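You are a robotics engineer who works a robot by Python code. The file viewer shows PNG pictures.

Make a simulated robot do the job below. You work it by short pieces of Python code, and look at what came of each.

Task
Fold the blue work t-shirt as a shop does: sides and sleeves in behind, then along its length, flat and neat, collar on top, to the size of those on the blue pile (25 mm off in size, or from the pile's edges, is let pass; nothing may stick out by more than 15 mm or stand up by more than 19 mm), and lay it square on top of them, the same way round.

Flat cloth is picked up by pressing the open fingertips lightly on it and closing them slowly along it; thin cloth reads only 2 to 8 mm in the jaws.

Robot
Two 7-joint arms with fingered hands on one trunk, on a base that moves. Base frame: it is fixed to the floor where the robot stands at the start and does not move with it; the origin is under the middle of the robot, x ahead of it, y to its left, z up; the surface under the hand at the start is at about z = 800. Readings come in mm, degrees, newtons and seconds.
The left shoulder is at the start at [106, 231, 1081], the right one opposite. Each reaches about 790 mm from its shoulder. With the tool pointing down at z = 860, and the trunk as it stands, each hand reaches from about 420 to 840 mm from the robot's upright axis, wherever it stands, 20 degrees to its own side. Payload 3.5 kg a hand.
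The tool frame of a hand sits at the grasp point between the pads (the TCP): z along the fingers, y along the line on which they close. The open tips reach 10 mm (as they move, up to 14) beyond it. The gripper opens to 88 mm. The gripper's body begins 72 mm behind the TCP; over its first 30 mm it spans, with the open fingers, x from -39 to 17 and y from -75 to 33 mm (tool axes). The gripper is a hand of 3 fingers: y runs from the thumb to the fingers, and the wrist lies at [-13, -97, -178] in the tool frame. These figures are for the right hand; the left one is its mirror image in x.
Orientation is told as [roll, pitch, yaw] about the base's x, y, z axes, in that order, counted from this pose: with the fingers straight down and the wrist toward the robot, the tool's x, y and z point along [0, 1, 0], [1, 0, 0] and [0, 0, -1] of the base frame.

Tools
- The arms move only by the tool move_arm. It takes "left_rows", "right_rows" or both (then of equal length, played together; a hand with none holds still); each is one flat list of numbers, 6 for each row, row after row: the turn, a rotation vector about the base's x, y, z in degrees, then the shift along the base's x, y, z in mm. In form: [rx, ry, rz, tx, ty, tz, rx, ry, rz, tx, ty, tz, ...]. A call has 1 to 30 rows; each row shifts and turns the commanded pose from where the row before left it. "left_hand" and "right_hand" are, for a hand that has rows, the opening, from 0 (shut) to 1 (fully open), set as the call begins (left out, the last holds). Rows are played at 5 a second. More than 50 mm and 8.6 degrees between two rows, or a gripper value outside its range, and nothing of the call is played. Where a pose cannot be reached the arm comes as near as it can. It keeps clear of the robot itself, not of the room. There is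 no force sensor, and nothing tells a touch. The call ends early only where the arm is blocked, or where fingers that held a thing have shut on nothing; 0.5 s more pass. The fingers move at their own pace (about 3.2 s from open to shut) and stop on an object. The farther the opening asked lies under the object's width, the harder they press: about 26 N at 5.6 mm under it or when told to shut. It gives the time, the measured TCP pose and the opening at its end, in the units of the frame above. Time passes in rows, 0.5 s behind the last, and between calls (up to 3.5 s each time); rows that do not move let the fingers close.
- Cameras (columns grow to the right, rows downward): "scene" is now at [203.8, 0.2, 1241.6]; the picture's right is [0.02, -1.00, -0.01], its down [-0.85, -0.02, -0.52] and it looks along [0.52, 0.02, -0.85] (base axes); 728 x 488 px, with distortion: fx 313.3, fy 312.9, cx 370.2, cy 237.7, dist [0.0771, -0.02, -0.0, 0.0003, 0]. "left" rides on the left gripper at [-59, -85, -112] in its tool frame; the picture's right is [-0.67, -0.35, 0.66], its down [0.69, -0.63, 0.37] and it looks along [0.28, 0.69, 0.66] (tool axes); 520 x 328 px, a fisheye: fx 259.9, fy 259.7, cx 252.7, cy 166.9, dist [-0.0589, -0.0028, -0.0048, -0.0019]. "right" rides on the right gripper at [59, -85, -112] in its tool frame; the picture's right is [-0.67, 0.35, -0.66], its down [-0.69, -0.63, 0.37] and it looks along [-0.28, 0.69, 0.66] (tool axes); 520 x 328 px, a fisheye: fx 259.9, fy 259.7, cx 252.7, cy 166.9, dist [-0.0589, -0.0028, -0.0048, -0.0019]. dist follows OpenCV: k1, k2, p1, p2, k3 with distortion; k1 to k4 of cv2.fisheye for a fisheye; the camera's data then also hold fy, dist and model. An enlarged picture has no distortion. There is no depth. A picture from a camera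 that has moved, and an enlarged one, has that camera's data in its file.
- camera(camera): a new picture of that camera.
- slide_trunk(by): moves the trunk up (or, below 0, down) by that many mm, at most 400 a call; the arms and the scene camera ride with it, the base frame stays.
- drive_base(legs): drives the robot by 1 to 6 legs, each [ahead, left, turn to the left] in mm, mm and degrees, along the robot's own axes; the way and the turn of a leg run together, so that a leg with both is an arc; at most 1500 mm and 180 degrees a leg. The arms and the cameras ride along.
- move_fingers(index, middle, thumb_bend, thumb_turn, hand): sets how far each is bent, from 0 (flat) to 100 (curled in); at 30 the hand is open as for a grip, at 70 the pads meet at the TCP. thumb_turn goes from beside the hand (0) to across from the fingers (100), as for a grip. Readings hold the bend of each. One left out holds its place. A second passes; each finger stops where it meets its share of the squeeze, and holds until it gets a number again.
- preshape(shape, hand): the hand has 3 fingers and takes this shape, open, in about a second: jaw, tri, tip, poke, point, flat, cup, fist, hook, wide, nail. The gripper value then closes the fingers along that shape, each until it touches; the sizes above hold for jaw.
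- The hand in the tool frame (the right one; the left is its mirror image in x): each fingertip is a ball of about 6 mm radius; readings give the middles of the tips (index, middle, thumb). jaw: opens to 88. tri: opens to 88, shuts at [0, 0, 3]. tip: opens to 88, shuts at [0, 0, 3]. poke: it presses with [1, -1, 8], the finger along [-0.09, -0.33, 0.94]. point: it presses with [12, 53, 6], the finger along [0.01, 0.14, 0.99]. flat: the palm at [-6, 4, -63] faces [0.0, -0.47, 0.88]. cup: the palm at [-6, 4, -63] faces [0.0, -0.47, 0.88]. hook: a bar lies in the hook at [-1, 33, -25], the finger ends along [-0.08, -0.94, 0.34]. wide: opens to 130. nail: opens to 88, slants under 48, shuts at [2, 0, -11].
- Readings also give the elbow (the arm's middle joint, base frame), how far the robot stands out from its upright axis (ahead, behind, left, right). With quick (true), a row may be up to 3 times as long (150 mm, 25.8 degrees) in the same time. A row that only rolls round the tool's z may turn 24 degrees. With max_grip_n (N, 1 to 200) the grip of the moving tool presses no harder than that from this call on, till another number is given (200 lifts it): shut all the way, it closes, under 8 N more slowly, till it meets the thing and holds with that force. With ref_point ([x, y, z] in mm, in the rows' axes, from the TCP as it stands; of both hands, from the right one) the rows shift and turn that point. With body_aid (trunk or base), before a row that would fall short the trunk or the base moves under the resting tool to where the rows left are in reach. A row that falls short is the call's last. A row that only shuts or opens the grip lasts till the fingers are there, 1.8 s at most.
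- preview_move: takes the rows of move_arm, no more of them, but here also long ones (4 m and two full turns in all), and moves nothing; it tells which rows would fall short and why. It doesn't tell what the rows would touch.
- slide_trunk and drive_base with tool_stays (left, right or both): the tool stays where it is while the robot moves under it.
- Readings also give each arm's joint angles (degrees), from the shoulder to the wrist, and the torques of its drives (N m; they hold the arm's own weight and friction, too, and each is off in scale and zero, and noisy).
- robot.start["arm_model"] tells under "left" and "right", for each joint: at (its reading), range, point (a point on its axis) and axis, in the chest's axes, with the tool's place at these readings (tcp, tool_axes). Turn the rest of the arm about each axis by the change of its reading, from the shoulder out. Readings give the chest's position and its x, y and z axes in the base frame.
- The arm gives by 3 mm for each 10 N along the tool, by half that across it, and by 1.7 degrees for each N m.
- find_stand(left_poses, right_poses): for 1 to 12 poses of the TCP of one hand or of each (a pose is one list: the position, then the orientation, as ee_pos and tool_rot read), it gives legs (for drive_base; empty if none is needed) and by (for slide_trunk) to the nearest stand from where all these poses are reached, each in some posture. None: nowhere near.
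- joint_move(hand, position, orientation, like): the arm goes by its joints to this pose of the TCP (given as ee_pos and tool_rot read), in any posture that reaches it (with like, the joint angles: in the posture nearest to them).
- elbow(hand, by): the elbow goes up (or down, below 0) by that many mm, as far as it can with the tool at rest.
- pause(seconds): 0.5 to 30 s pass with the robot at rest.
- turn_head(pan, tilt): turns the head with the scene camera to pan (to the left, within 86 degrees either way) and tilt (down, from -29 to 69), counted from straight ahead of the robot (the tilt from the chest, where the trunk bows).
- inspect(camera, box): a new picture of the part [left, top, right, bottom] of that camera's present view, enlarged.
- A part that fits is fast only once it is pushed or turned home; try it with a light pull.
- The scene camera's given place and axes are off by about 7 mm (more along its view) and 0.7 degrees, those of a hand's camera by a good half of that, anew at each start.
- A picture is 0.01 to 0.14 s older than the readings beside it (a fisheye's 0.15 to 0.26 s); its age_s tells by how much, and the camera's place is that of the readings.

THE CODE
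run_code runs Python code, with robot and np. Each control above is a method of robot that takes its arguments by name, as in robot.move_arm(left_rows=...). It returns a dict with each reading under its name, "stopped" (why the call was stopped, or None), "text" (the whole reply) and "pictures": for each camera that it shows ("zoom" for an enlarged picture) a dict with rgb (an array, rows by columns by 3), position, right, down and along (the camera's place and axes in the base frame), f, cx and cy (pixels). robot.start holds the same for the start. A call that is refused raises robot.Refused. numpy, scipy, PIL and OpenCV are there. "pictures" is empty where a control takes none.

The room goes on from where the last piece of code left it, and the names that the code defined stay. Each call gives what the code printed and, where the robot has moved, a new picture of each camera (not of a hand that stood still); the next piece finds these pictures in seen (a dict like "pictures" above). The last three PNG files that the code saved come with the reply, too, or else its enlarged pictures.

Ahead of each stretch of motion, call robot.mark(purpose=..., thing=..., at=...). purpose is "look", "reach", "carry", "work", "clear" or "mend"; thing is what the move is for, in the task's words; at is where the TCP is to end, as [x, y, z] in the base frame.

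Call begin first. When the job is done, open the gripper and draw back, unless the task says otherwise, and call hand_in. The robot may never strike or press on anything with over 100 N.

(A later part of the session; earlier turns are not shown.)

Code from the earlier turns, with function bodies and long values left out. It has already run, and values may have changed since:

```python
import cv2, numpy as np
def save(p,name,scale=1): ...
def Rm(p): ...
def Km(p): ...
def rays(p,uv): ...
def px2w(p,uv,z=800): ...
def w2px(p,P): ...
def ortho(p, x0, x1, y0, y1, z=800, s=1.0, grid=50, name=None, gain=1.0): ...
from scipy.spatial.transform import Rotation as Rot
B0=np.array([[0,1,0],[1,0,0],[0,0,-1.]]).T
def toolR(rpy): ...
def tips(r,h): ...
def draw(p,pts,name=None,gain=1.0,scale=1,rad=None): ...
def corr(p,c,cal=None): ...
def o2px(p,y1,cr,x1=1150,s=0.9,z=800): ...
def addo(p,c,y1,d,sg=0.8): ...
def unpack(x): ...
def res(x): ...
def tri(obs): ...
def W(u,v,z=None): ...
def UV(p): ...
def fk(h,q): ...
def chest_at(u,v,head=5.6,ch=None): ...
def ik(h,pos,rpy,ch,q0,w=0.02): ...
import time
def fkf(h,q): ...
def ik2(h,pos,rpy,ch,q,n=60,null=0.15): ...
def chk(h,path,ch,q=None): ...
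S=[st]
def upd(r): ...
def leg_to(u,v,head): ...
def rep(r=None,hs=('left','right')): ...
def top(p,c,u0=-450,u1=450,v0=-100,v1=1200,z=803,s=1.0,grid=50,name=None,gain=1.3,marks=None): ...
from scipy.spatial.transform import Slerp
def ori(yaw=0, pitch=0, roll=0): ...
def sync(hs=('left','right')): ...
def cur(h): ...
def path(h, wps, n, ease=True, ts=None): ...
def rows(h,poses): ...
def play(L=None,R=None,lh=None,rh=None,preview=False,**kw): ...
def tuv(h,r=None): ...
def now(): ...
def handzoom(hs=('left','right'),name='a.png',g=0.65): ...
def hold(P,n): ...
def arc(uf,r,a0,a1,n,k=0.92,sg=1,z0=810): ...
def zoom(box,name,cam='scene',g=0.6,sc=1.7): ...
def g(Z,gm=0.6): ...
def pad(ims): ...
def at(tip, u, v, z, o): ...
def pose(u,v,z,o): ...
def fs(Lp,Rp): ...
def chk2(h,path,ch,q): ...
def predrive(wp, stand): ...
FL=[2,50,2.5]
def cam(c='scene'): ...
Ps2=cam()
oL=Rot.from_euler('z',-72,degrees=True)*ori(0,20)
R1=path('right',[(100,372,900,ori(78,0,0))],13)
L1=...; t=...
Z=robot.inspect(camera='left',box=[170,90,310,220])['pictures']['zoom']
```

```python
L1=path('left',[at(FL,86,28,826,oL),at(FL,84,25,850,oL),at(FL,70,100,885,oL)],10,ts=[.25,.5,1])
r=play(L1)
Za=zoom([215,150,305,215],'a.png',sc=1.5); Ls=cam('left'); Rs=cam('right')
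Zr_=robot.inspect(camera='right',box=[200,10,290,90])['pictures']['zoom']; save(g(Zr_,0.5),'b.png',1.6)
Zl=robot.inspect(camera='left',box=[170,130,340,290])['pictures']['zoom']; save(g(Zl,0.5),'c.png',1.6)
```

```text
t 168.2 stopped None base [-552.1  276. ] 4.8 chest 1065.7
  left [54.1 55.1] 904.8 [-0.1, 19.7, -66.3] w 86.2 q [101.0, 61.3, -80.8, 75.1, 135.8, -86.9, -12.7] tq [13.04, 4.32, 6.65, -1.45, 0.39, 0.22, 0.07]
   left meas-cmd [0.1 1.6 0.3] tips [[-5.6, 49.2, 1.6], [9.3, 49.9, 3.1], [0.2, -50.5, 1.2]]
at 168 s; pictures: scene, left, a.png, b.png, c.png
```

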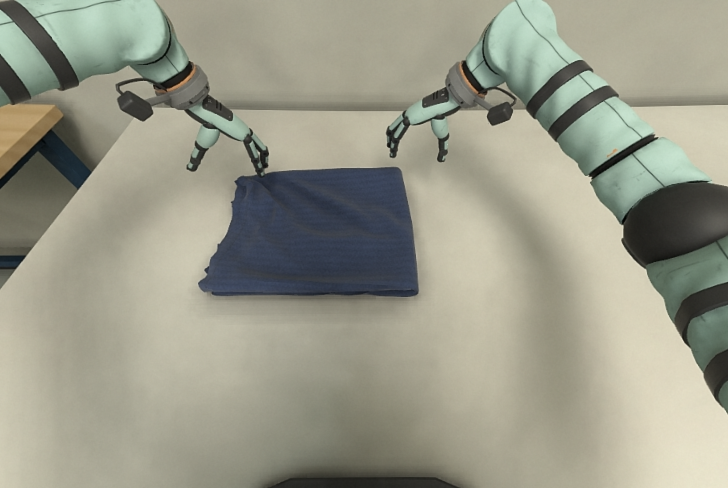

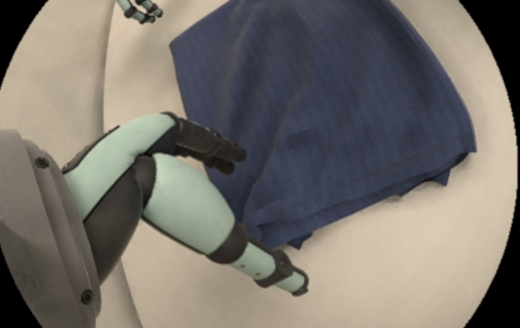

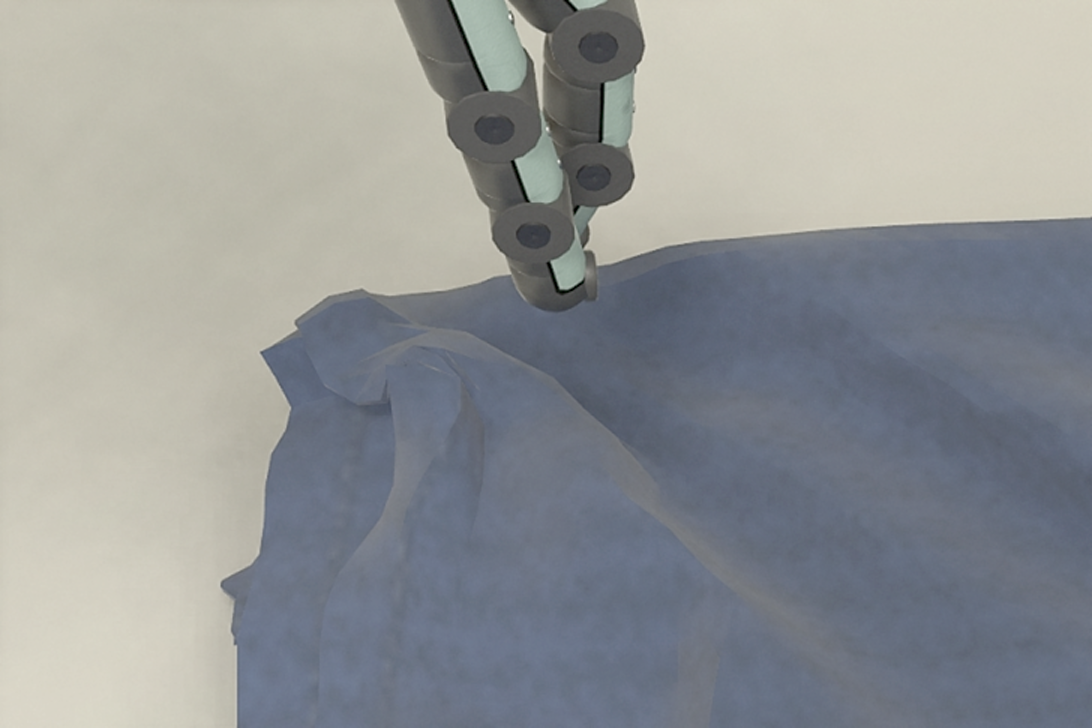

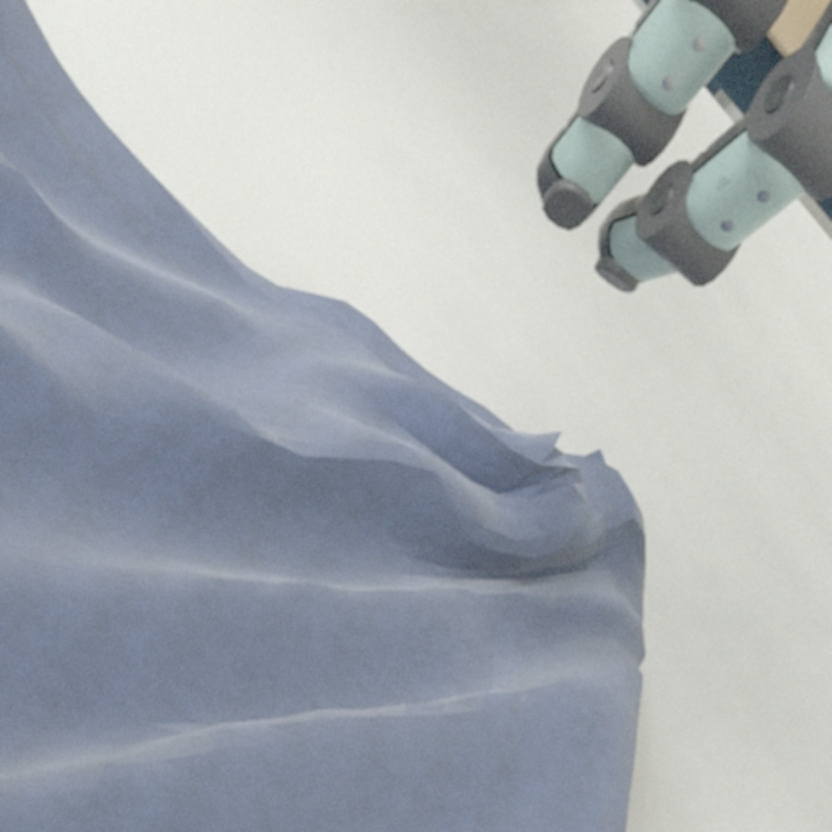

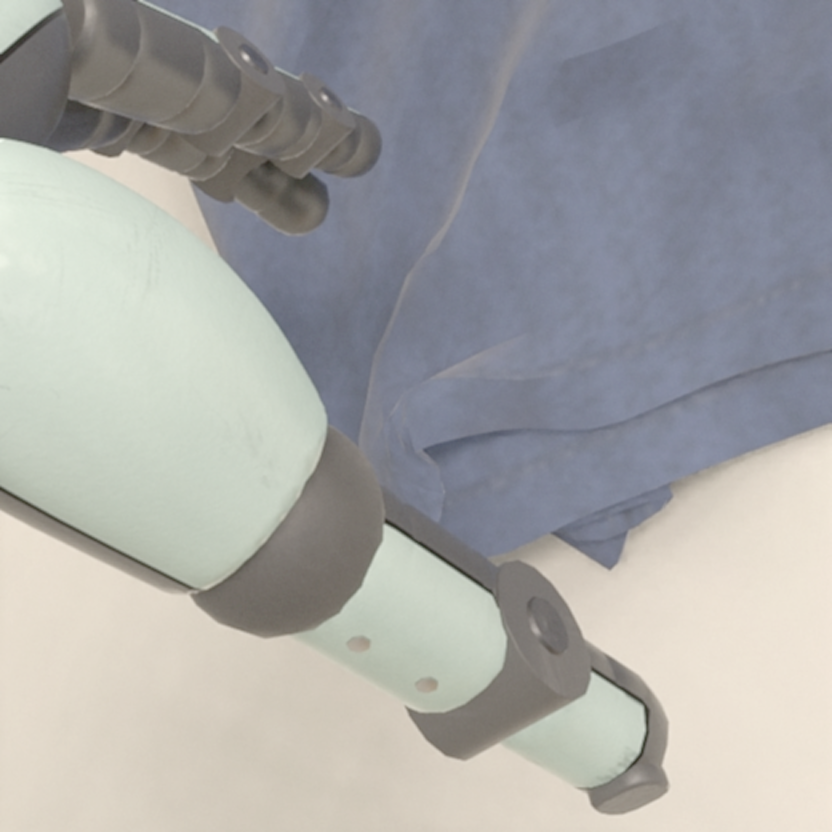

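```python
o2=Rot.from_euler('z',-55,degrees=True)*ori(0,15)
L1=path('left',[at(FL,66,98,840,o2),at(FL,72,92,823,o2),at(FL,108,66,821,o2),at(FL,150,42,820,o2),at(FL,162,36,835,o2),at(FL,120,110,890,o2)],22,ts=[.16,.27,.48,.7,.8,1])
t=play(L1,None,preview=True)
if 'every row' in t['text']:
    r=play(L1)
    Za=zoom([215,150,305,215],'a.png',sc=1.5)
    Zr_=robot.inspect(camera='right',box=[200,10,290,90])['pictures']['zoom']; save(g(Zr_,0.5),'b.png',1.6)
    top(cam(),'scene',-160,200,-20,400,z=818,s=2.5,grid=20,name='c.png',gain=1.8)
```

```text
left_rows 22 max step 22.2 4.5
every row is in reach
left fingertips at the last pose, as now bent (base frame): [[759.0, -30.0, 891.0], [770.0, -21.0, 890.0], [701.0, 46.0, 917.0]]
t 173.0 stopped None base [-552.1  276. ] 4.8 chest 1065.3
  left [91.2 69.7] 905.4 [0.1, 15.0, -49.6] w 86.2 q [101.8, 57.8, -82.0, 68.5, 131.5, -78.7, -2.4] tq [13.66, 3.82, 6.59, -1.39, 0.33, 0.17, 0.05]
   left meas-cmd [-0.   2.4  0. ] tips [[-5.6, 49.2, 1.6], [9.3, 49.9, 3.1], [0.2, -50.5, 1.2]]
at 173 s; pictures: scene, left, a.png, b.png, c.png
```

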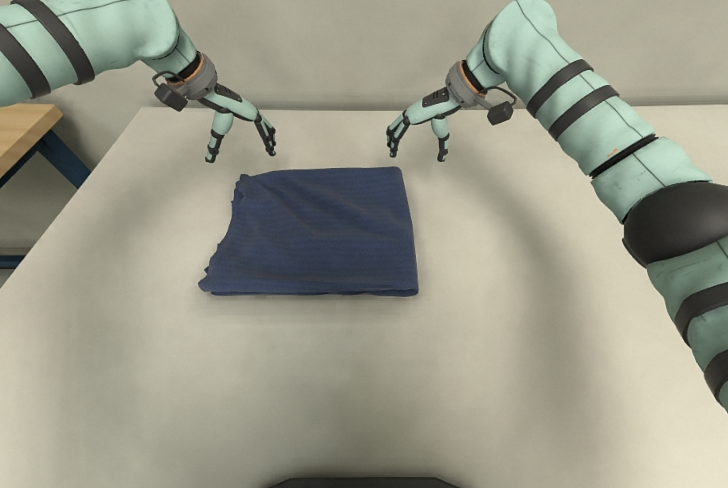

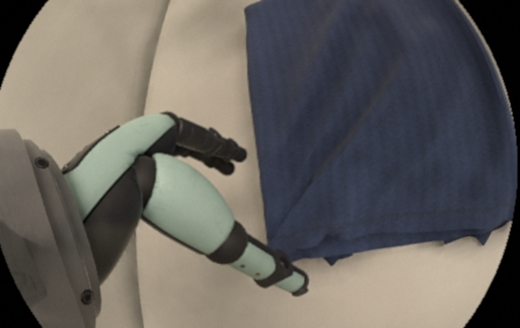

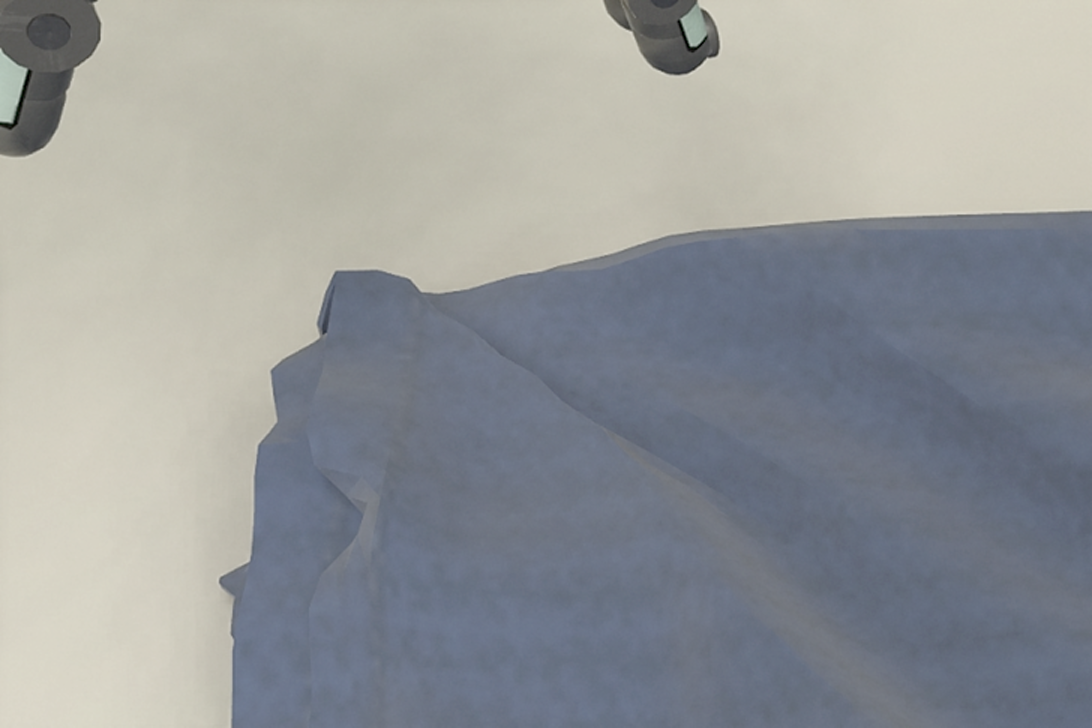

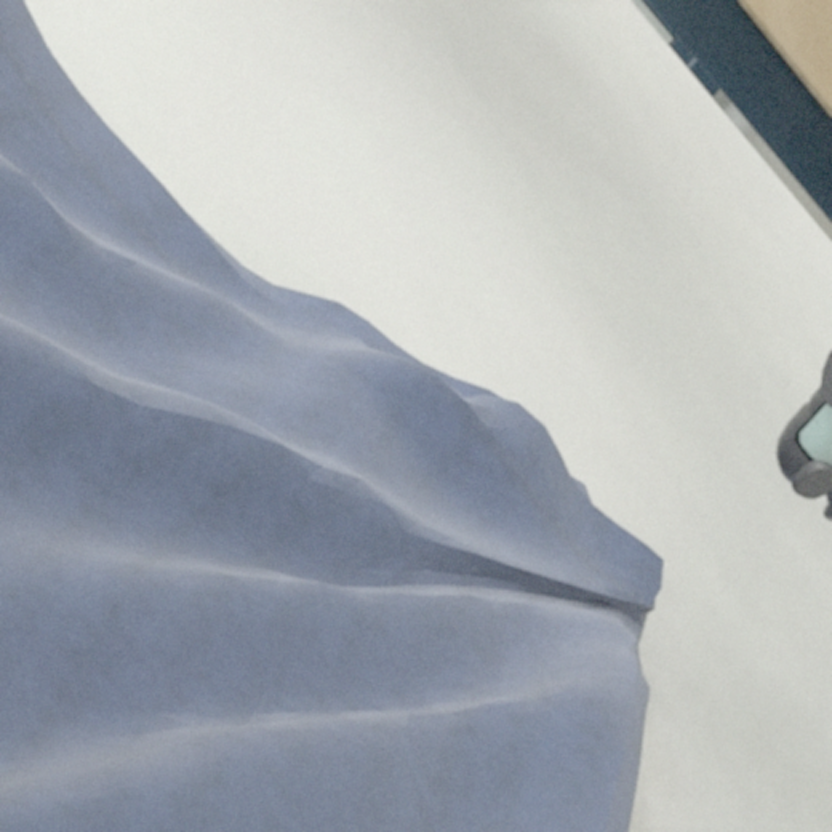

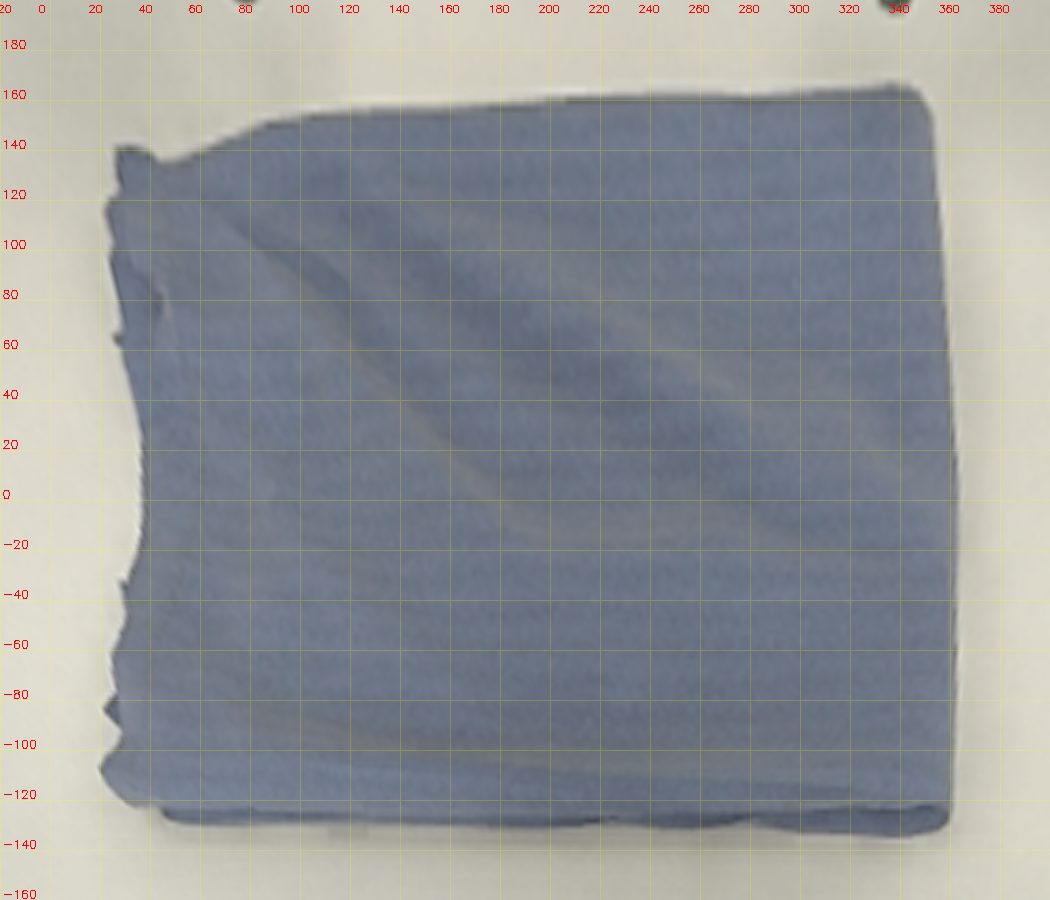

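```python
oLp=ori(-90,0,10); oRp=ori(90,0,10)
print(oLp.as_matrix()@B0@np.array([0,23,3]),oRp.as_matrix()@B0@np.array([0,-23,3]))
ch=chest_at(-552,276,4.8)
print('pinch, lift')
q1=chk2('left',[(-20,220,900,ori(-75,0,-5)),(-80,356,860,oLp),(-80,340,814,oLp),(-100,380,950,ori(-90,0,5)),(-140,470,1100,ori(-90)),(-163,540,1225,ori(-90))],ch,S[0]['left_joint angles'])
q2=chk2('right',[(97,350,860,oRp),(97,332,814,oRp),(77,372,950,ori(90,0,5)),(37,462,1100,ori(90)),(14,532,1225,ori(90))],ch,S[0]['right_joint angles'])
print('lay')
ch=chest_at(-552,925,5.6)
pth=[(1189,1225,0),(1180,1175,0),(1135,1140,-3),(1075,1100,-8),(965,1010,-15),(865,915,-22),(803,868,-28)]
chk2('left',[(-163,v,z,ori(-90,0,ro)) for v,z,ro in pth],ch,q1); chk2('right',[(14,v-8,z,ori(90,0,ro)) for v,z,ro in pth],ch,q2);
```

```text
[  2.2 -22.   -6.9] [  2.2 -22.   -6.9]
pinch, lift
  left -20 220 900 [ 75.9  54.1 -48.3 101.9 113.2 -73.4   4.7] err 0.0 elb [-195.5 -121.8] 1011 mg 42
  left -80 356 860 [ 88.4  28.5 -60.9  92.5 108.2 -86.5  14.6] err 0.0 elb [-145.5   18. ] 1011 mg 52
  left -80 340 814 [ 82.1  29.5 -61.9  93.6 102.8 -83.5  11.1] err 0.0 elb [-155.1    3. ] 980 mg 50
  left -100 380 950 [ 95.9  28.8 -55.2  95.1 115.3 -89.4  21.6] err 0.0 elb [-139.1   28.3] 1054 mg 49
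  left -140 470 1100 [ 113.3   13.7  -42.3   77.5  121.9 -101.4   31.9] err 0.0 elb [-153.7  128.3] 1130 mg 37
  left -163 540 1225 [ 141.4   -7.6   -9.9   27.2  110.4 -118.9   23.1] err 0.0 elb [-260.5  245.4] 1226 mg 15
  right 97 350 860 [  78.    19.8  -11.3   46.6  109.4 -109.7  -32.4] err 0.0 elb [-165.4  537.9] 963 mg 43
  right 97 332 814 [  76.3   14.6   -7.4   41.4  100.8 -105.4  -39.8] err 0.0 elb [-170.6  516.3] 948 mg 38
  right 77 372 950 [  84.1   31.3  -23.6   58.2  125.2 -114.8  -16.1] err 0.0 elb [-158.3  579.8] 1010 mg 39
  right 37 462 1100 [ 101.3   51.4  -38.6   59.3  155.7 -128.6   -3.4] err 0.0 elb [-178.4  643.1] 1125 mg 8
  right 14 532 1225 [ 162.9   50.2 -129.    32.   163.  -160.4   13. ] err 402.7 elb [-296.2  575.3] 1339 mg 1
lay
  left -163 1189 1225 [ 143.5   -9.1   -5.8   23.3  107.  -118.6   20.5] err 0.0 elb [-270.9  896.3] 1231 mg 14
  left -163 1180 1175 [ 128.6   -2.   -28.8   50.1  119.4 -111.4   29.7] err 0.0 elb [-211.3  860.9] 1181 mg 21
  left -163 1135 1140 [ 117.6   10.3  -38.1   74.7  121.8 -102.4   34.5] err 0.0 elb [-166.5  793.7] 1148 mg 33
  left -163 1075 1100 [106.7  24.  -41.7  96.5 119.6 -91.3  34.4] err 0.0 elb [-143.6  710.3] 1111 mg 44
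  left -163 965 1010 [ 83.6  45.5 -40.3 122.1 114.5 -75.5  22.9] err 0.0 elb [-171.4  568.7] 1029 mg 22
  left -163 865 915 [ 48.9  56.1 -25.7 129.6 117.5 -69.8  -5. ] err 0.0 elb [-278.1  476.3] 933 mg 14
  left -163 803 868 [ 27.1  50.5  -9.  125.  127.4 -79.9 -22.6] err 0.0 elb [-359.9  470.3] 871 mg 19
  right 14 1181 1225 [ 147.7   57.  -101.7   30.   163.  -161.6   10. ] err 291.0 elb [-253.9 1259. ] 1296 mg 1
  right 14 1172 1175 [ 112.2   59.3  -44.6   50.1  163.  -146.5    5.4] err 60.1 elb [-200.1 1306.6] 1181 mg 1
  right 14 1127 1140 [ 107.8   57.9  -45.8   61.6  163.  -132.2    1.3] err 8.1 elb [-191.6 1305.3] 1160 mg 1
  right 14 1067 1100 [ 106.4   52.5  -48.8   68.7  154.4 -123.     2.2] err 0.0 elb [-175.8 1282.5] 1146 mg 10
  right 14 957 1010 [ 102.8   36.2  -52.    70.4  135.6 -113.8    6.1] err 0.0 elb [-146.4 1209.3] 1104 mg 28
  right 14 857 915 [ 100.2   13.6  -51.9   53.9  116.6 -111.3    4.5] err 0.0 elb [-147.7 1100.2] 1056 mg 37
  right 14 795 868 [ 109.6  -11.8  -35.4   11.    91.5 -104.2  -15.2] err 3.0 elb [-204.5  974.7] 1074 mg 9
at 173 s; pictures: none, as the robot has not moved
```

```python
def track(h,path,ch,q,sub=4):
    out=[]; prev=None
    for w in path:
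        if prev is not None:
            sl=Slerp([0,1],Rot.concatenate([prev[3],w[3]]))
            for s in np.arange(1,sub)/sub:
                p=np.array(prev[:3])*(1-s)+np.array(w[:3])*s
                q,e,el,mg=ik2(h,W(*p),sl(s).as_euler('xyz',degrees=True),ch,q,n=20)
        q,e,el,mg=ik2(h,W(*w[:3]),w[3].as_euler('xyz',degrees=True),ch,q,n=30); out.append((q,e,el,mg)); prev=w
    return out
for bu in (-552,-520):
  for bv in (900,940):
    ch=chest_at(bu,bv,5.6)
    for ro0 in (15,30,40):
        pth=[(1000,1000,15),(1185,1205,ro0),(1175,1165,ro0*.85),(1135,1140,ro0*.7),(1075,1100,ro0*.45),(965,1010,0),(865,915,-12),(803,868,-20)]
        o=track('right',[(14,v-8,z,ori(90,0,ro)) for v,z,ro in pth],ch,np.array([84,31,-23,58,125,-114,-16.]))
        print(bu,bv,ro0,'R',[(round(x[1]),round(x[3])) for x in o],o[1][0],o[-1][0])
    pth=[(1000,1000,0),(1185,1205,-10),(1175,1165,-10),(1135,1140,-10),(1075,1100,-10),(965,1010,-15),(865,915,-18),(803,868,-20)]
    o=track('left',[(-163,v,z,ori(-90,0,ro)) for v,z,ro in pth],ch,np.array([95,28,-55,95,115,-89,21.]))
    print(bu,bv,'L',[(round(x[1]),round(x[3])) for x in o],o[1][0],o[-1][0],o[-1][2][2])
```

```text
-552 900 15 R [(0, 30), (119, 1), (56, 1), (11, 1), (0, 10), (0, 30), (0, 46), (0, 28)] [ 112.7   60.8  -36.7   37.5  163.  -156.2    9.9] [  97.     5.1  -48.4   45.3  106.1 -104.8   -2.3]
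-552 900 30 R [(0, 30), (63, 1), (39, 1), (3, 1), (0, 11), (0, 30), (0, 46), (0, 28)] [  99.3   54.6   -4.8   42.1  163.  -153.7   14.5] [  97.     5.1  -48.4   45.3  106.1 -104.8   -2.3]
-552 900 40 R [(0, 30), (34, 1), (27, 1), (0, 2), (0, 12), (0, 30), (0, 46), (0, 28)] [  93.2   50.2    9.5   45.9  163.  -148.8   14.1] [  97.     5.1  -48.4   45.3  106.1 -104.8   -2.3]
-552 900 L [(0, 35), (0, 19), (0, 23), (0, 31), (0, 43), (0, 24), (0, 15), (0, 16)] [ 130.1   -3.7  -24.3   46.8  112.3 -100.7   23. ] [ 39.5  59.5 -24.  127.9 119.3 -69.5 -16. ] 923.0730445260465
-552 940 15 R [(0, 35), (51, 1), (22, 1), (0, 4), (0, 15), (0, 34), (0, 38), (0, 16)] [ 107.    54.5  -22.6   45.7  163.  -149.9   12.5] [ 104.1   -6.9  -39.9   23.5   97.8 -101.2  -12.1]
-552 940 30 R [(0, 35), (17, 1), (6, 1), (0, 6), (0, 16), (0, 35), (0, 38), (0, 16)] [  96.6   50.8   -3.1   50.8  163.  -142.3   11. ] [ 104.1   -6.9  -39.9   23.5   97.8 -101.2  -12.1]
-552 940 40 R [(0, 35), (1, 1), (0, 2), (0, 8), (0, 17), (0, 35), (0, 38), (0, 16)] [  90.5   48.3    5.6   54.5  163.  -134.7    7.4] [ 104.1   -6.9  -39.9   23.5   97.8 -101.2  -12.1]
-552 940 L [(0, 30), (0, 27), (0, 30), (0, 38), (0, 44), (0, 21), (0, 14), (0, 18)] [ 124.7    4.   -28.6   60.8  117.7 -102.2   29.5] [ 31.6  59.6 -13.7 126.5 126.7 -77.4 -19.9] 913.3609535427208
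-520 900 15 R [(0, 30), (111, 1), (63, 1), (18, 1), (0, 9), (0, 30), (0, 46), (0, 34)] [ 106.4   67.8  -34.8   53.3  163.  -145.     7.9] [  95.7   10.8  -55.7   59.8  110.6 -102.4    6.6]
-520 900 30 R [(0, 30), (67, 1), (46, 1), (8, 1), (0, 10), (0, 30), (0, 46), (0, 34)] [  91.5   59.    -3.9   56.7  163.  -144.    14.2] [  95.7   10.8  -55.7   59.8  110.6 -102.4    6.6]
-520 900 40 R [(0, 30), (41, 1), (34, 1), (2, 1), (0, 11), (0, 30), (0, 46), (0, 34)] [  85.6   53.    10.    59.7  163.  -140.4   15. ] [  95.7   10.8  -55.7   59.8  110.6 -102.4    6.6]
-520 900 L [(0, 29), (0, 21), (0, 24), (0, 32), (0, 44), (0, 18), (0, 8), (0, 9)] [129.3  -1.8 -28.6  55.9 114.1 -99.   30. ] [ 37.7  65.6 -26.4 134.9 116.8 -61.6 -16.1] 944.4180243765516
-520 940 15 R [(0, 35), (58, 1), (29, 1), (0, 3), (0, 14), (0, 34), (0, 43), (0, 24)] [ 101.8   60.9  -23.6   59.6  163.  -140.7   12.2] [  98.6    1.4  -51.6   46.9  106.2 -102.5    2.8]
-520 940 30 R [(0, 35), (25, 1), (12, 1), (0, 5), (0, 15), (0, 34), (0, 43), (0, 24)] [  90.3   54.4   -2.1   63.6  163.  -135.6   13.1] [  98.6    1.4  -51.6   46.9  106.2 -102.5    2.8]
-520 940 40 R [(0, 35), (6, 1), (1, 1), (0, 7), (0, 16), (0, 34), (0, 43), (0, 24)] [  84.4   50.1    7.9   66.7  163.  -129.8   11.1] [  98.6    1.4  -51.6   46.9  106.2 -102.5    2.8]
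-520 940 L [(0, 24), (0, 29), (0, 31), (0, 39), (0, 38), (0, 14), (0, 7), (0, 11)] [ 125.     5.7  -31.6   68.2  118.7 -100.    35.4] [ 26.8  64.1 -12.8 133.2 125.4 -71.7 -20.5] 926.7879863090196
at 173 s; pictures: none, as the robot has not moved
```

```python
VZ=[(1185,1205,1),(1172,1165,.85),(1075,1100,.5),(965,1010,0),(803,868,None)]
def score(h,u,yaw,bu,bv,hd,ro0,pi0,roE,q):
    ch=chest_at(bu,bv,hd)
    pth=[(u,bv+60,1000,ori(yaw,0,0))]+[(u,v,z,ori(yaw,pi0*k,ro0*k) if k is not None else ori(yaw,0,roE)) for v,z,k in VZ]
    o=track(h,pth,ch,q,sub=2); return [(round(x[1]),round(x[3])) for x in o[1:]]
qr=np.array([84,31,-23,58,125,-114,-16.]); ql=np.array([95,28,-55,95,115,-89,21.])
t0=time.time()
for bu,bv,hd in ((-520,1000,5.6),(-520,1000,-10),(-500,1000,5.6),(-520,1050,15),(-500,1060,20)):
    print(bu,bv,hd,'R far',score('right',14,90,bu,bv,hd,25,0,-10,qr),'y70',score('right',14,70,bu,bv,hd,25,0,-10,qr),'L near',score('left',-163,-90,bu,bv,hd,0,0,-15,ql))
for bu,bv,hd in ((-520,1100,5.6),(-540,1080,-5),(-540,1050,-15)):
    print(bu,bv,hd,'L far',score('left',14,-90,bu,bv,hd,0,0,-15,ql),'R near',score('right',-163,90,bu,bv,hd,25,0,-10,qr))
for bu,bv,hd in ((-552,925,5.6),(-530,925,5.6)):
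    for yw in (60,45,-45,-60): print(bu,bv,hd,yw,'R far',score('right',14,yw,bu,bv,hd,10,0,-10,qr if yw>0 else np.array([84,41,-62,88,69,-105,123.])))
print(time.time()-t0)
```

```text
-520 1000 5.6 R far [(0, 2), (0, 6), (0, 22), (0, 39), (0, 18)] y70 [(0, 16), (0, 19), (0, 34), (0, 51), (0, 25)] L near [(0, 30), (0, 33), (0, 32), (0, 15), (0, 14)]
-520 1000 -10 R far [(0, 12), (0, 13), (0, 28), (0, 26), (98, 3)] y70 [(0, 25), (0, 27), (0, 40), (0, 33), (103, 1)] L near [(0, 25), (0, 29), (0, 22), (0, 2), (0, 4)]
-500 1000 5.6 R far [(0, 1), (0, 5), (0, 21), (0, 38), (0, 22)] y70 [(0, 15), (0, 18), (0, 34), (0, 49), (0, 27)] L near [(0, 30), (0, 33), (0, 32), (0, 11), (0, 10)]
-520 1050 15 R far [(0, 5), (0, 9), (0, 25), (0, 41), (0, 25)] y70 [(0, 18), (0, 21), (0, 37), (0, 48), (0, 31)] L near [(0, 27), (0, 30), (0, 28), (0, 21), (0, 23)]
-500 1060 20 R far [(0, 4), (0, 7), (0, 24), (0, 41), (0, 35)] y70 [(0, 15), (0, 19), (0, 34), (0, 39), (0, 39)] L near [(0, 26), (0, 29), (0, 27), (0, 21), (0, 22)]
-520 1100 5.6 L far [(0, 33), (0, 29), (0, 22), (0, 21), (0, 16)] R near [(0, 14), (0, 18), (0, 24), (0, 37), (0, 12)]
-540 1080 -5 L far [(0, 26), (0, 26), (0, 21), (0, 20), (0, 16)] R near [(0, 14), (0, 18), (0, 33), (0, 38), (11, 1)]
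-540 1050 -15 L far [(0, 22), (0, 24), (0, 20), (0, 20), (0, 16)] R near [(0, 11), (0, 15), (0, 30), (0, 30), (72, 1)]
-552 925 5.6 60 R far [(0, 12), (0, 16), (0, 31), (0, 50), (0, 38)]
-552 925 5.6 45 R far [(0, 20), (0, 25), (0, 39), (0, 47), (0, 40)]
-552 925 5.6 -45 R far [(0, 25), (0, 27), (0, 27), (0, 23), (0, 6)]
-552 925 5.6 -60 R far [(0, 16), (0, 20), (0, 21), (0, 14), (22, 1)]
-530 925 5.6 60 R far [(0, 9), (0, 14), (0, 30), (0, 46), (0, 41)]
-530 925 5.6 45 R far [(0, 18), (0, 23), (0, 38), (0, 41), (0, 42)]
-530 925 5.6 -45 R far [(0, 22), (0, 24), (0, 24), (0, 20), (0, 12)]
-530 925 5.6 -60 R far [(0, 14), (0, 17), (0, 18), (0, 12), (8, 1)]
1.5238022804260254
at 173 s; pictures: none, as the robot has not moved
```

```python
oLp=ori(-85,0,10); oRp=ori(78,0,10)
robot.mark(purpose='reach',thing='fold edge of the folded blue work t-shirt',at=W(97,349,814).tolist())
L1=path('left',[(-20,220,910,ori(-72,6,0)),(-80,357,858,oLp)],14)
R1=path('right',[(96,349,858,oRp)],14)
t=play(L1,R1,preview=True)
if 'every row' in t['text']:
    r=play(L1,R1,lh=0.4,rh=0.4); print(r['left_elbow'],r['right_elbow'],tuv('left'),tuv('right'))
    a=top(cam('left'),'left',-150,0,270,420,z=814,s=4,grid=20,marks=list(tuv('left')),gain=1.6)
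    b=top(cam('right'),'right',20,170,270,420,z=814,s=4,grid=20,marks=list(tuv('right')),gain=1.6)
    save(np.hstack([a,b]),'a.png'); handzoom(name='b.png')
```

```text
left_rows 14 max step 30.1 3.6
right_rows 14 max step 4.4 0.9
every row is in reach
left fingertips at the last pose, as now bent (base frame): [[594.0, -339.0, 848.0], [608.0, -338.0, 847.0], [581.0, -243.0, 865.0]]
right fingertips at the last pose, as now bent (base frame): [[765.0, -225.0, 861.0], [779.0, -228.0, 862.0], [760.0, -308.0, 848.0]]
t 177.0 stopped None base [-552.1  276. ] 4.8 chest 1064.5
  left [-80.  355.8] 858.1 [0.8, 10.0, -79.0] w 35.1 q [106.8, 33.8, -85.0, 94.0, 112.6, -60.9, 13.5] tq [12.91, 3.85, 7.1, -1.18, 0.27, 0.23, 0.07]
  right [ 95.8 348.9] 858.1 [1.7, -9.6, 83.5] w 34.6 q [76.5, 32.4, -33.2, 59.2, 116.5, -87.5, -24.6] tq [15.64, 7.1, 3.08, 2.72, 0.35, 0.42, 0.03]
   left meas-cmd [-0.1  1.2  0.1] tips [[-5.2, 23.8, 2.5], [9.0, 23.5, 3.5], [-0.2, -23.2, 2.4]]
   right meas-cmd [-0.2  0.1  0.1] tips [[4.4, 23.3, 3.4], [-9.1, 22.5, 3.4], [-0.2, -24.0, 2.1]]
[490.0, 41.0, 1105.0] [517.0, -532.0, 970.0] [[-83.  379.2]
 [-68.9 377.4]
 [-82.4 332.6]] [[ 96.3 325. ]
 [109.4 328.5]
 [ 91.1 371.7]]
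at 177 s; pictures: scene, right, left, a.png, b.png
```

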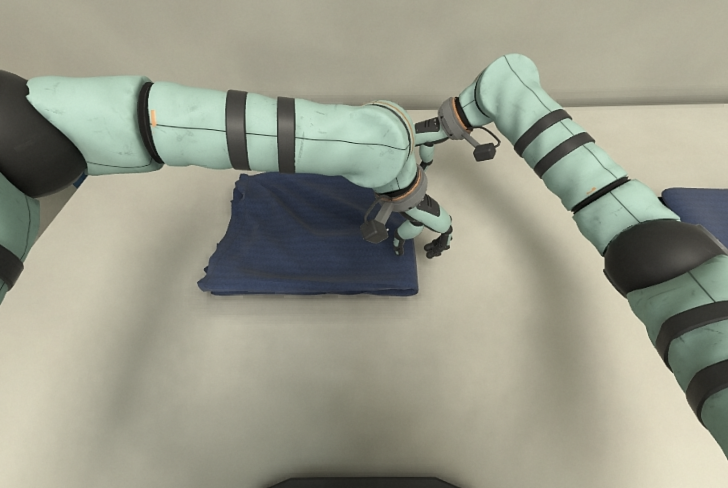

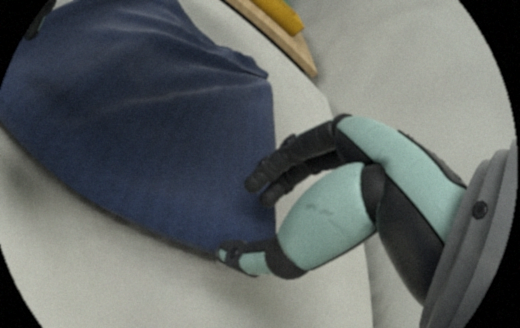

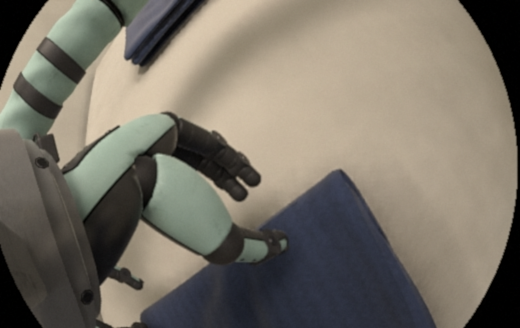

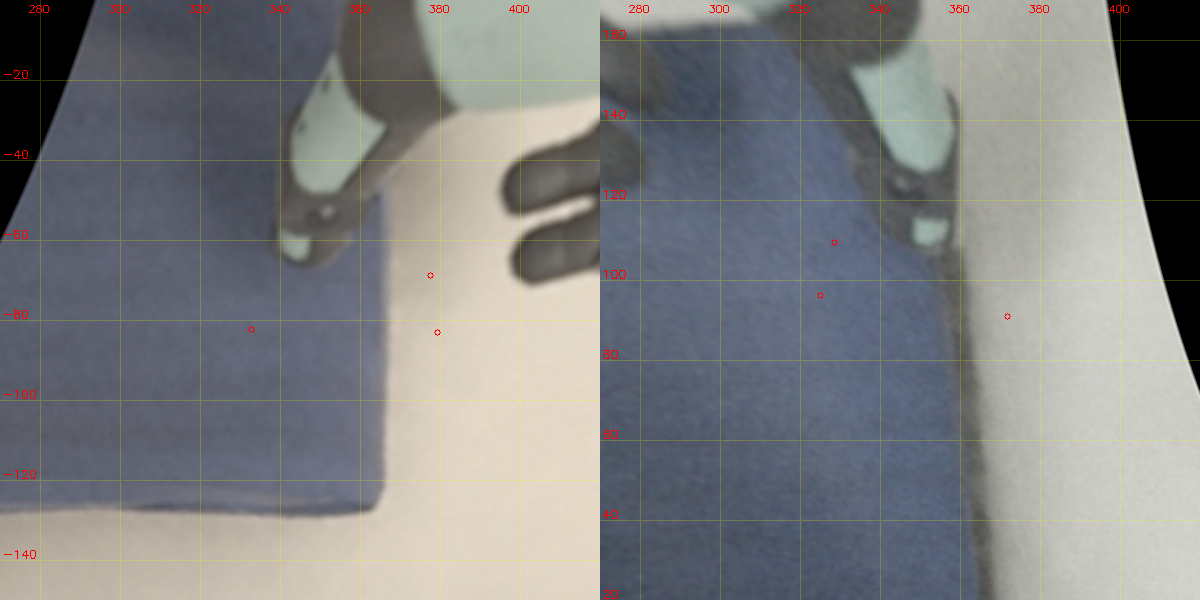

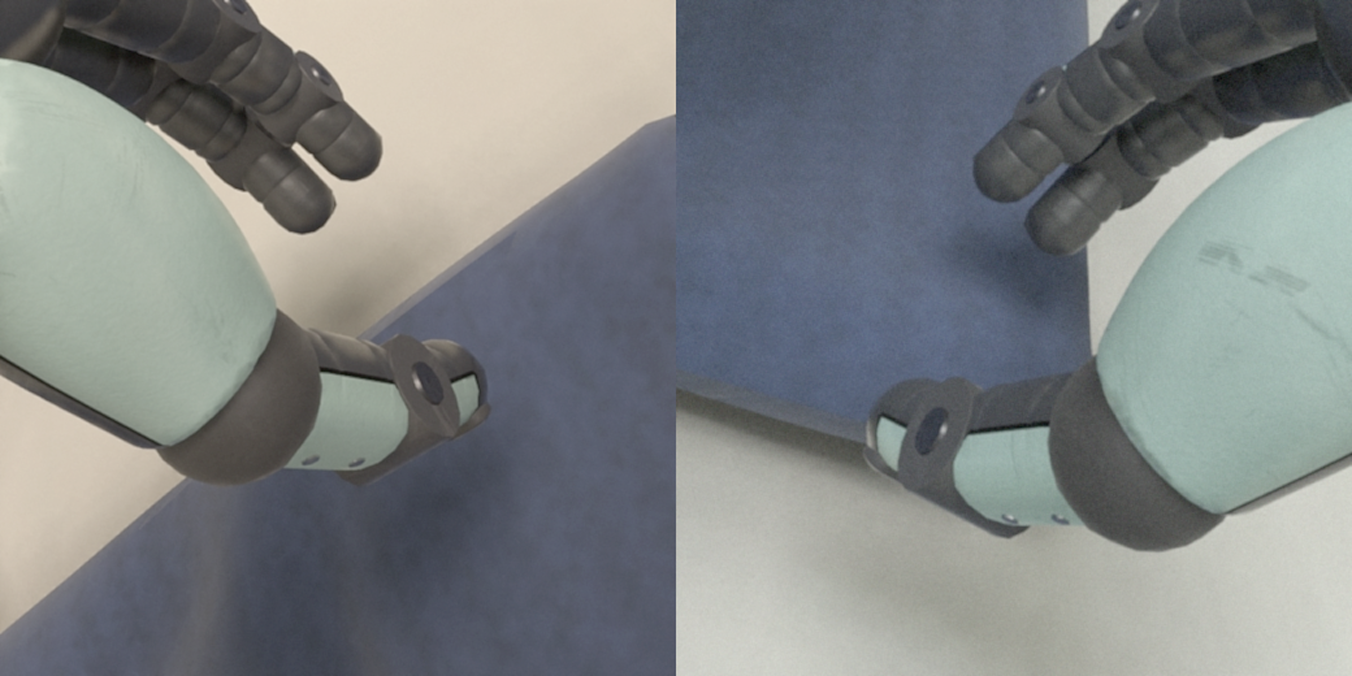

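```python
rep(); print(cur('left'),cur('right'))
L=path('left',[(-80,359,828,None),(-80,359,812.7,None)],7,ts=[.55,1]); R=path('right',[(96,350,828,None),(96,350,812.7,None)],7,ts=[.55,1])
t=play(L,R,preview=True)
if 'every row' in t['text']:
    r=play(L,R); handzoom(name='a.png'); print(r['right_elbow'],tips(r,'left')[:,2],tips(r,'right')[:,2])
```

```text
t 177.0 stopped None base [-552.1  276. ] 4.8 chest 1064.5
  left [-80.  355.8] 858.1 [0.8, 10.0, -79.0] w 35.1 q [106.8, 33.8, -85.0, 94.0, 112.6, -60.9, 13.5] tq [12.91, 3.85, 7.1, -1.18, 0.27, 0.23, 0.07]
  right [ 95.8 348.9] 858.1 [1.7, -9.6, 83.5] w 34.6 q [76.5, 32.4, -33.2, 59.2, 116.5, -87.5, -24.6] tq [15.64, 7.1, 3.08, 2.72, 0.35, 0.42, 0.03]
[-80. 357. 858.] [ 96. 349. 858.]
left_rows 7 max step 9.1 0.0
right_rows 7 max step 9.1 0.0
every row is in reach
left fingertips at the last pose, as now bent (base frame): [[590.0, -317.0, 805.0], [604.0, -313.0, 806.0], [586.0, -270.0, 815.0]]
right fingertips at the last pose, as now bent (base frame): [[763.0, -245.0, 814.0], [776.0, -246.0, 812.0], [762.0, -292.0, 806.0]]
t 178.8 stopped None base [-552.1  276. ] 4.8 chest 1064.8
  left [-80.  358.2] 813.8 [0.7, 10.0, -79.5] w 35.4 q [102.1, 31.2, -86.6, 91.8, 107.2, -57.9, 11.9] tq [11.69, 2.88, 5.66, -0.65, 0.2, 0.1, 0.06]
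  right [ 95.6 350.1] 814.2 [1.7, -9.8, 83.5] w 35.0 q [73.2, 30.0, -32.8, 56.0, 113.9, -84.4, -30.6] tq [14.01, 5.5, 2.2, 1.91, -0.14, -0.15, -0.01]
   left meas-cmd [-0.1  0.8  1.1] tips [[-5.2, 23.8, 2.5], [9.0, 23.5, 3.5], [-0.2, -23.2, 2.4]]
   right meas-cmd [-0.4 -0.1  1.5] tips [[4.4, 23.3, 3.4], [-9.4, 24.0, 2.7], [-0.2, -24.0, 2.1]]
[510.0, -527.0, 950.0] [807.1 806.4 815.5] [814.9 815.4 808. ]
at 179 s; pictures: scene, right, left, a.png
```

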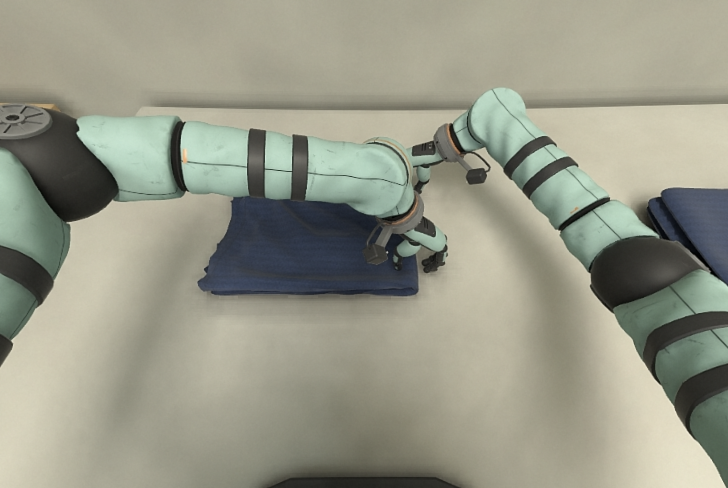

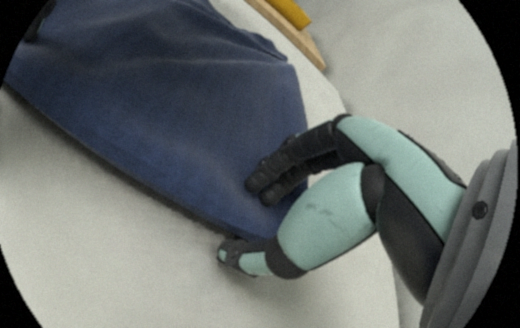

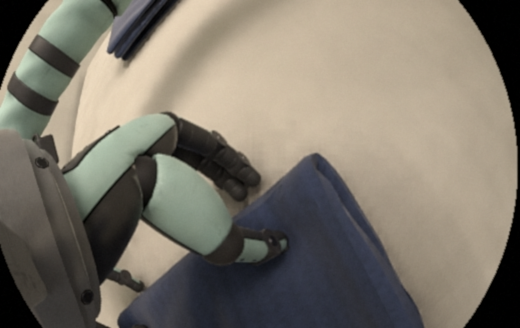

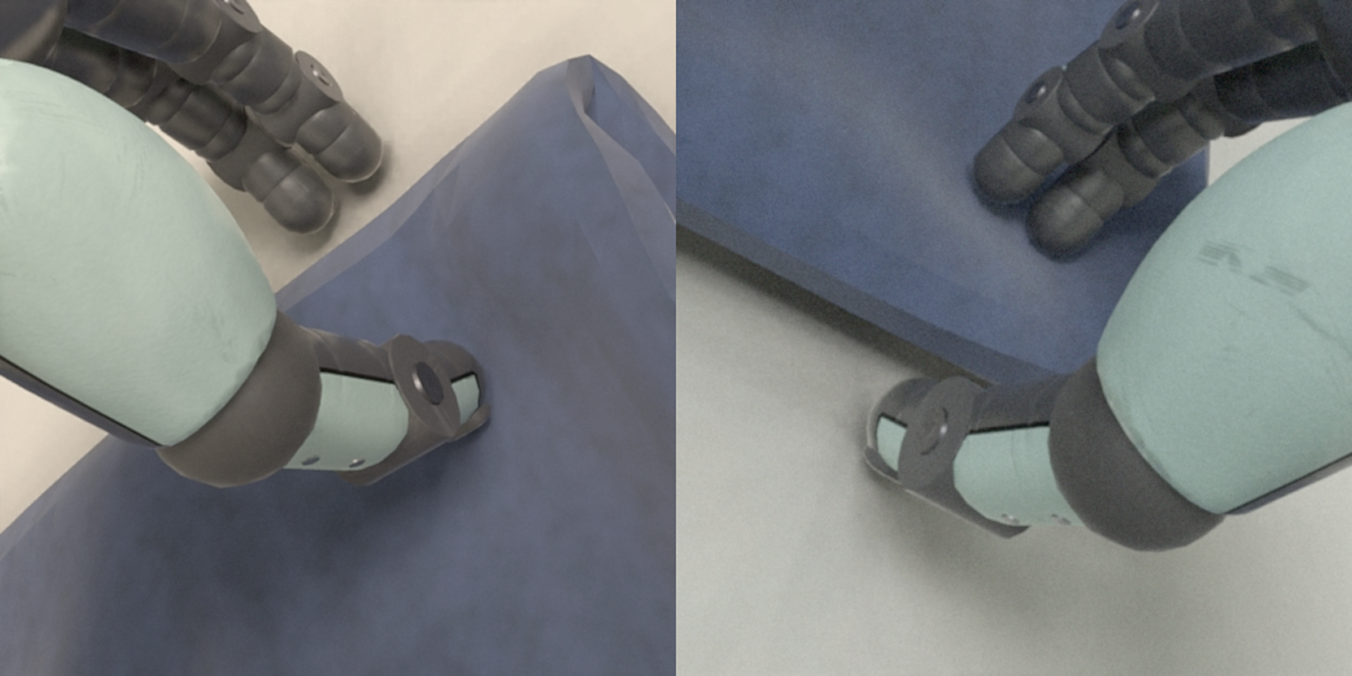

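```python
robot.mark(purpose='work',thing='pinch the fold edge of the blue work t-shirt',at=W(98,337,813).tolist())
L=hold(path('left',[(-81,345,813,None)],6,ease=False),3); R=hold(path('right',[(98.5,337,813,None)],6,ease=False),3)
r=play(L,R,lh=0,rh=0); handzoom(name='a.png')
robot.mark(purpose='carry',thing='folded blue work t-shirt onto the blue pile',at=W(14,800,868).tolist())
L=path('left',[(-82,343,850,None),(-88,335,915,ori(-85,0,6))],8); R=path('right',[(97.5,335,850,None),(91.5,327,915,ori(78,0,12))],8)
t=play(L,R,preview=True)
if 'every row' in t['text']:
    r=play(L,R); handzoom(name='b.png')
```

```text
t 181.0 stopped None base [-552.1  276.1] 4.8 chest 1064.7
  left [-80.8 344. ] 814.7 [0.8, 10.1, -79.5] w 0.0 q [101.6, 33.7, -86.6, 94.2, 107.0, -57.9, 11.7] tq [11.69, 3.09, 5.14, -0.09, 0.31, 0.16, 0.13]
  right [ 98.1 337.1] 815.5 [1.7, -9.7, 83.5] w 0.8 q [74.5, 28.3, -33.2, 54.2, 113.0, -83.8, -30.6] tq [12.57, 4.93, 1.34, 1.88, -0.38, -0.24, -0.01]
   left meas-cmd [0.  1.1 1.7] tips [[-5.1, 0.3, 3.4], [9.0, 2.8, 3.7], [0.8, -13.3, 2.5]]
   right meas-cmd [-0.4 -0.1  2.5] tips [[5.1, 3.8, 3.6], [-8.2, 4.1, 1.7], [0.0, -8.1, 1.9]]
left_rows 8 max step 16.2 1.0
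right_rows 8 max step 16.2 0.5
every row is in reach
left fingertips at the last pose, as now bent (base frame): [[575.0, -272.0, 912.0], [590.0, -271.0, 911.0], [579.0, -257.0, 913.0]]
right fingertips at the last pose, as now bent (base frame): [[754.0, -241.0, 912.0], [767.0, -243.0, 913.0], [757.0, -254.0, 911.0]]
t 183.5 stopped None base [-552.1  276. ] 4.8 chest 1066.6
  left [-87.9 333. ] 915.2 [0.5, 5.9, -79.4] w 0.0 q [108.8, 42.2, -80.7, 101.1, 117.6, -61.7, 12.6] tq [13.2, 3.56, 7.29, -0.94, 0.4, 0.28, 0.12]
  right [ 91.3 326.5] 914.9 [2.3, -11.5, 83.4] w 0.0 q [80.7, 32.4, -32.3, 61.4, 118.5, -89.8, -17.7] tq [16.4, 7.09, 3.29, 2.52, 0.33, 0.45, 0.02]
   left meas-cmd [-0.1  2.   0.2] tips [[-5.2, 1.2, 3.0], [9.0, 2.8, 3.7], [1.5, -12.5, 3.0]]
   right meas-cmd [-0.3  0.5 -0.1] tips [[5.1, 3.8, 3.6], [-9.3, 3.2, 1.5], [0.0, -8.1, 1.9]]
at 184 s; pictures: scene, right, left, a.png, b.png
```

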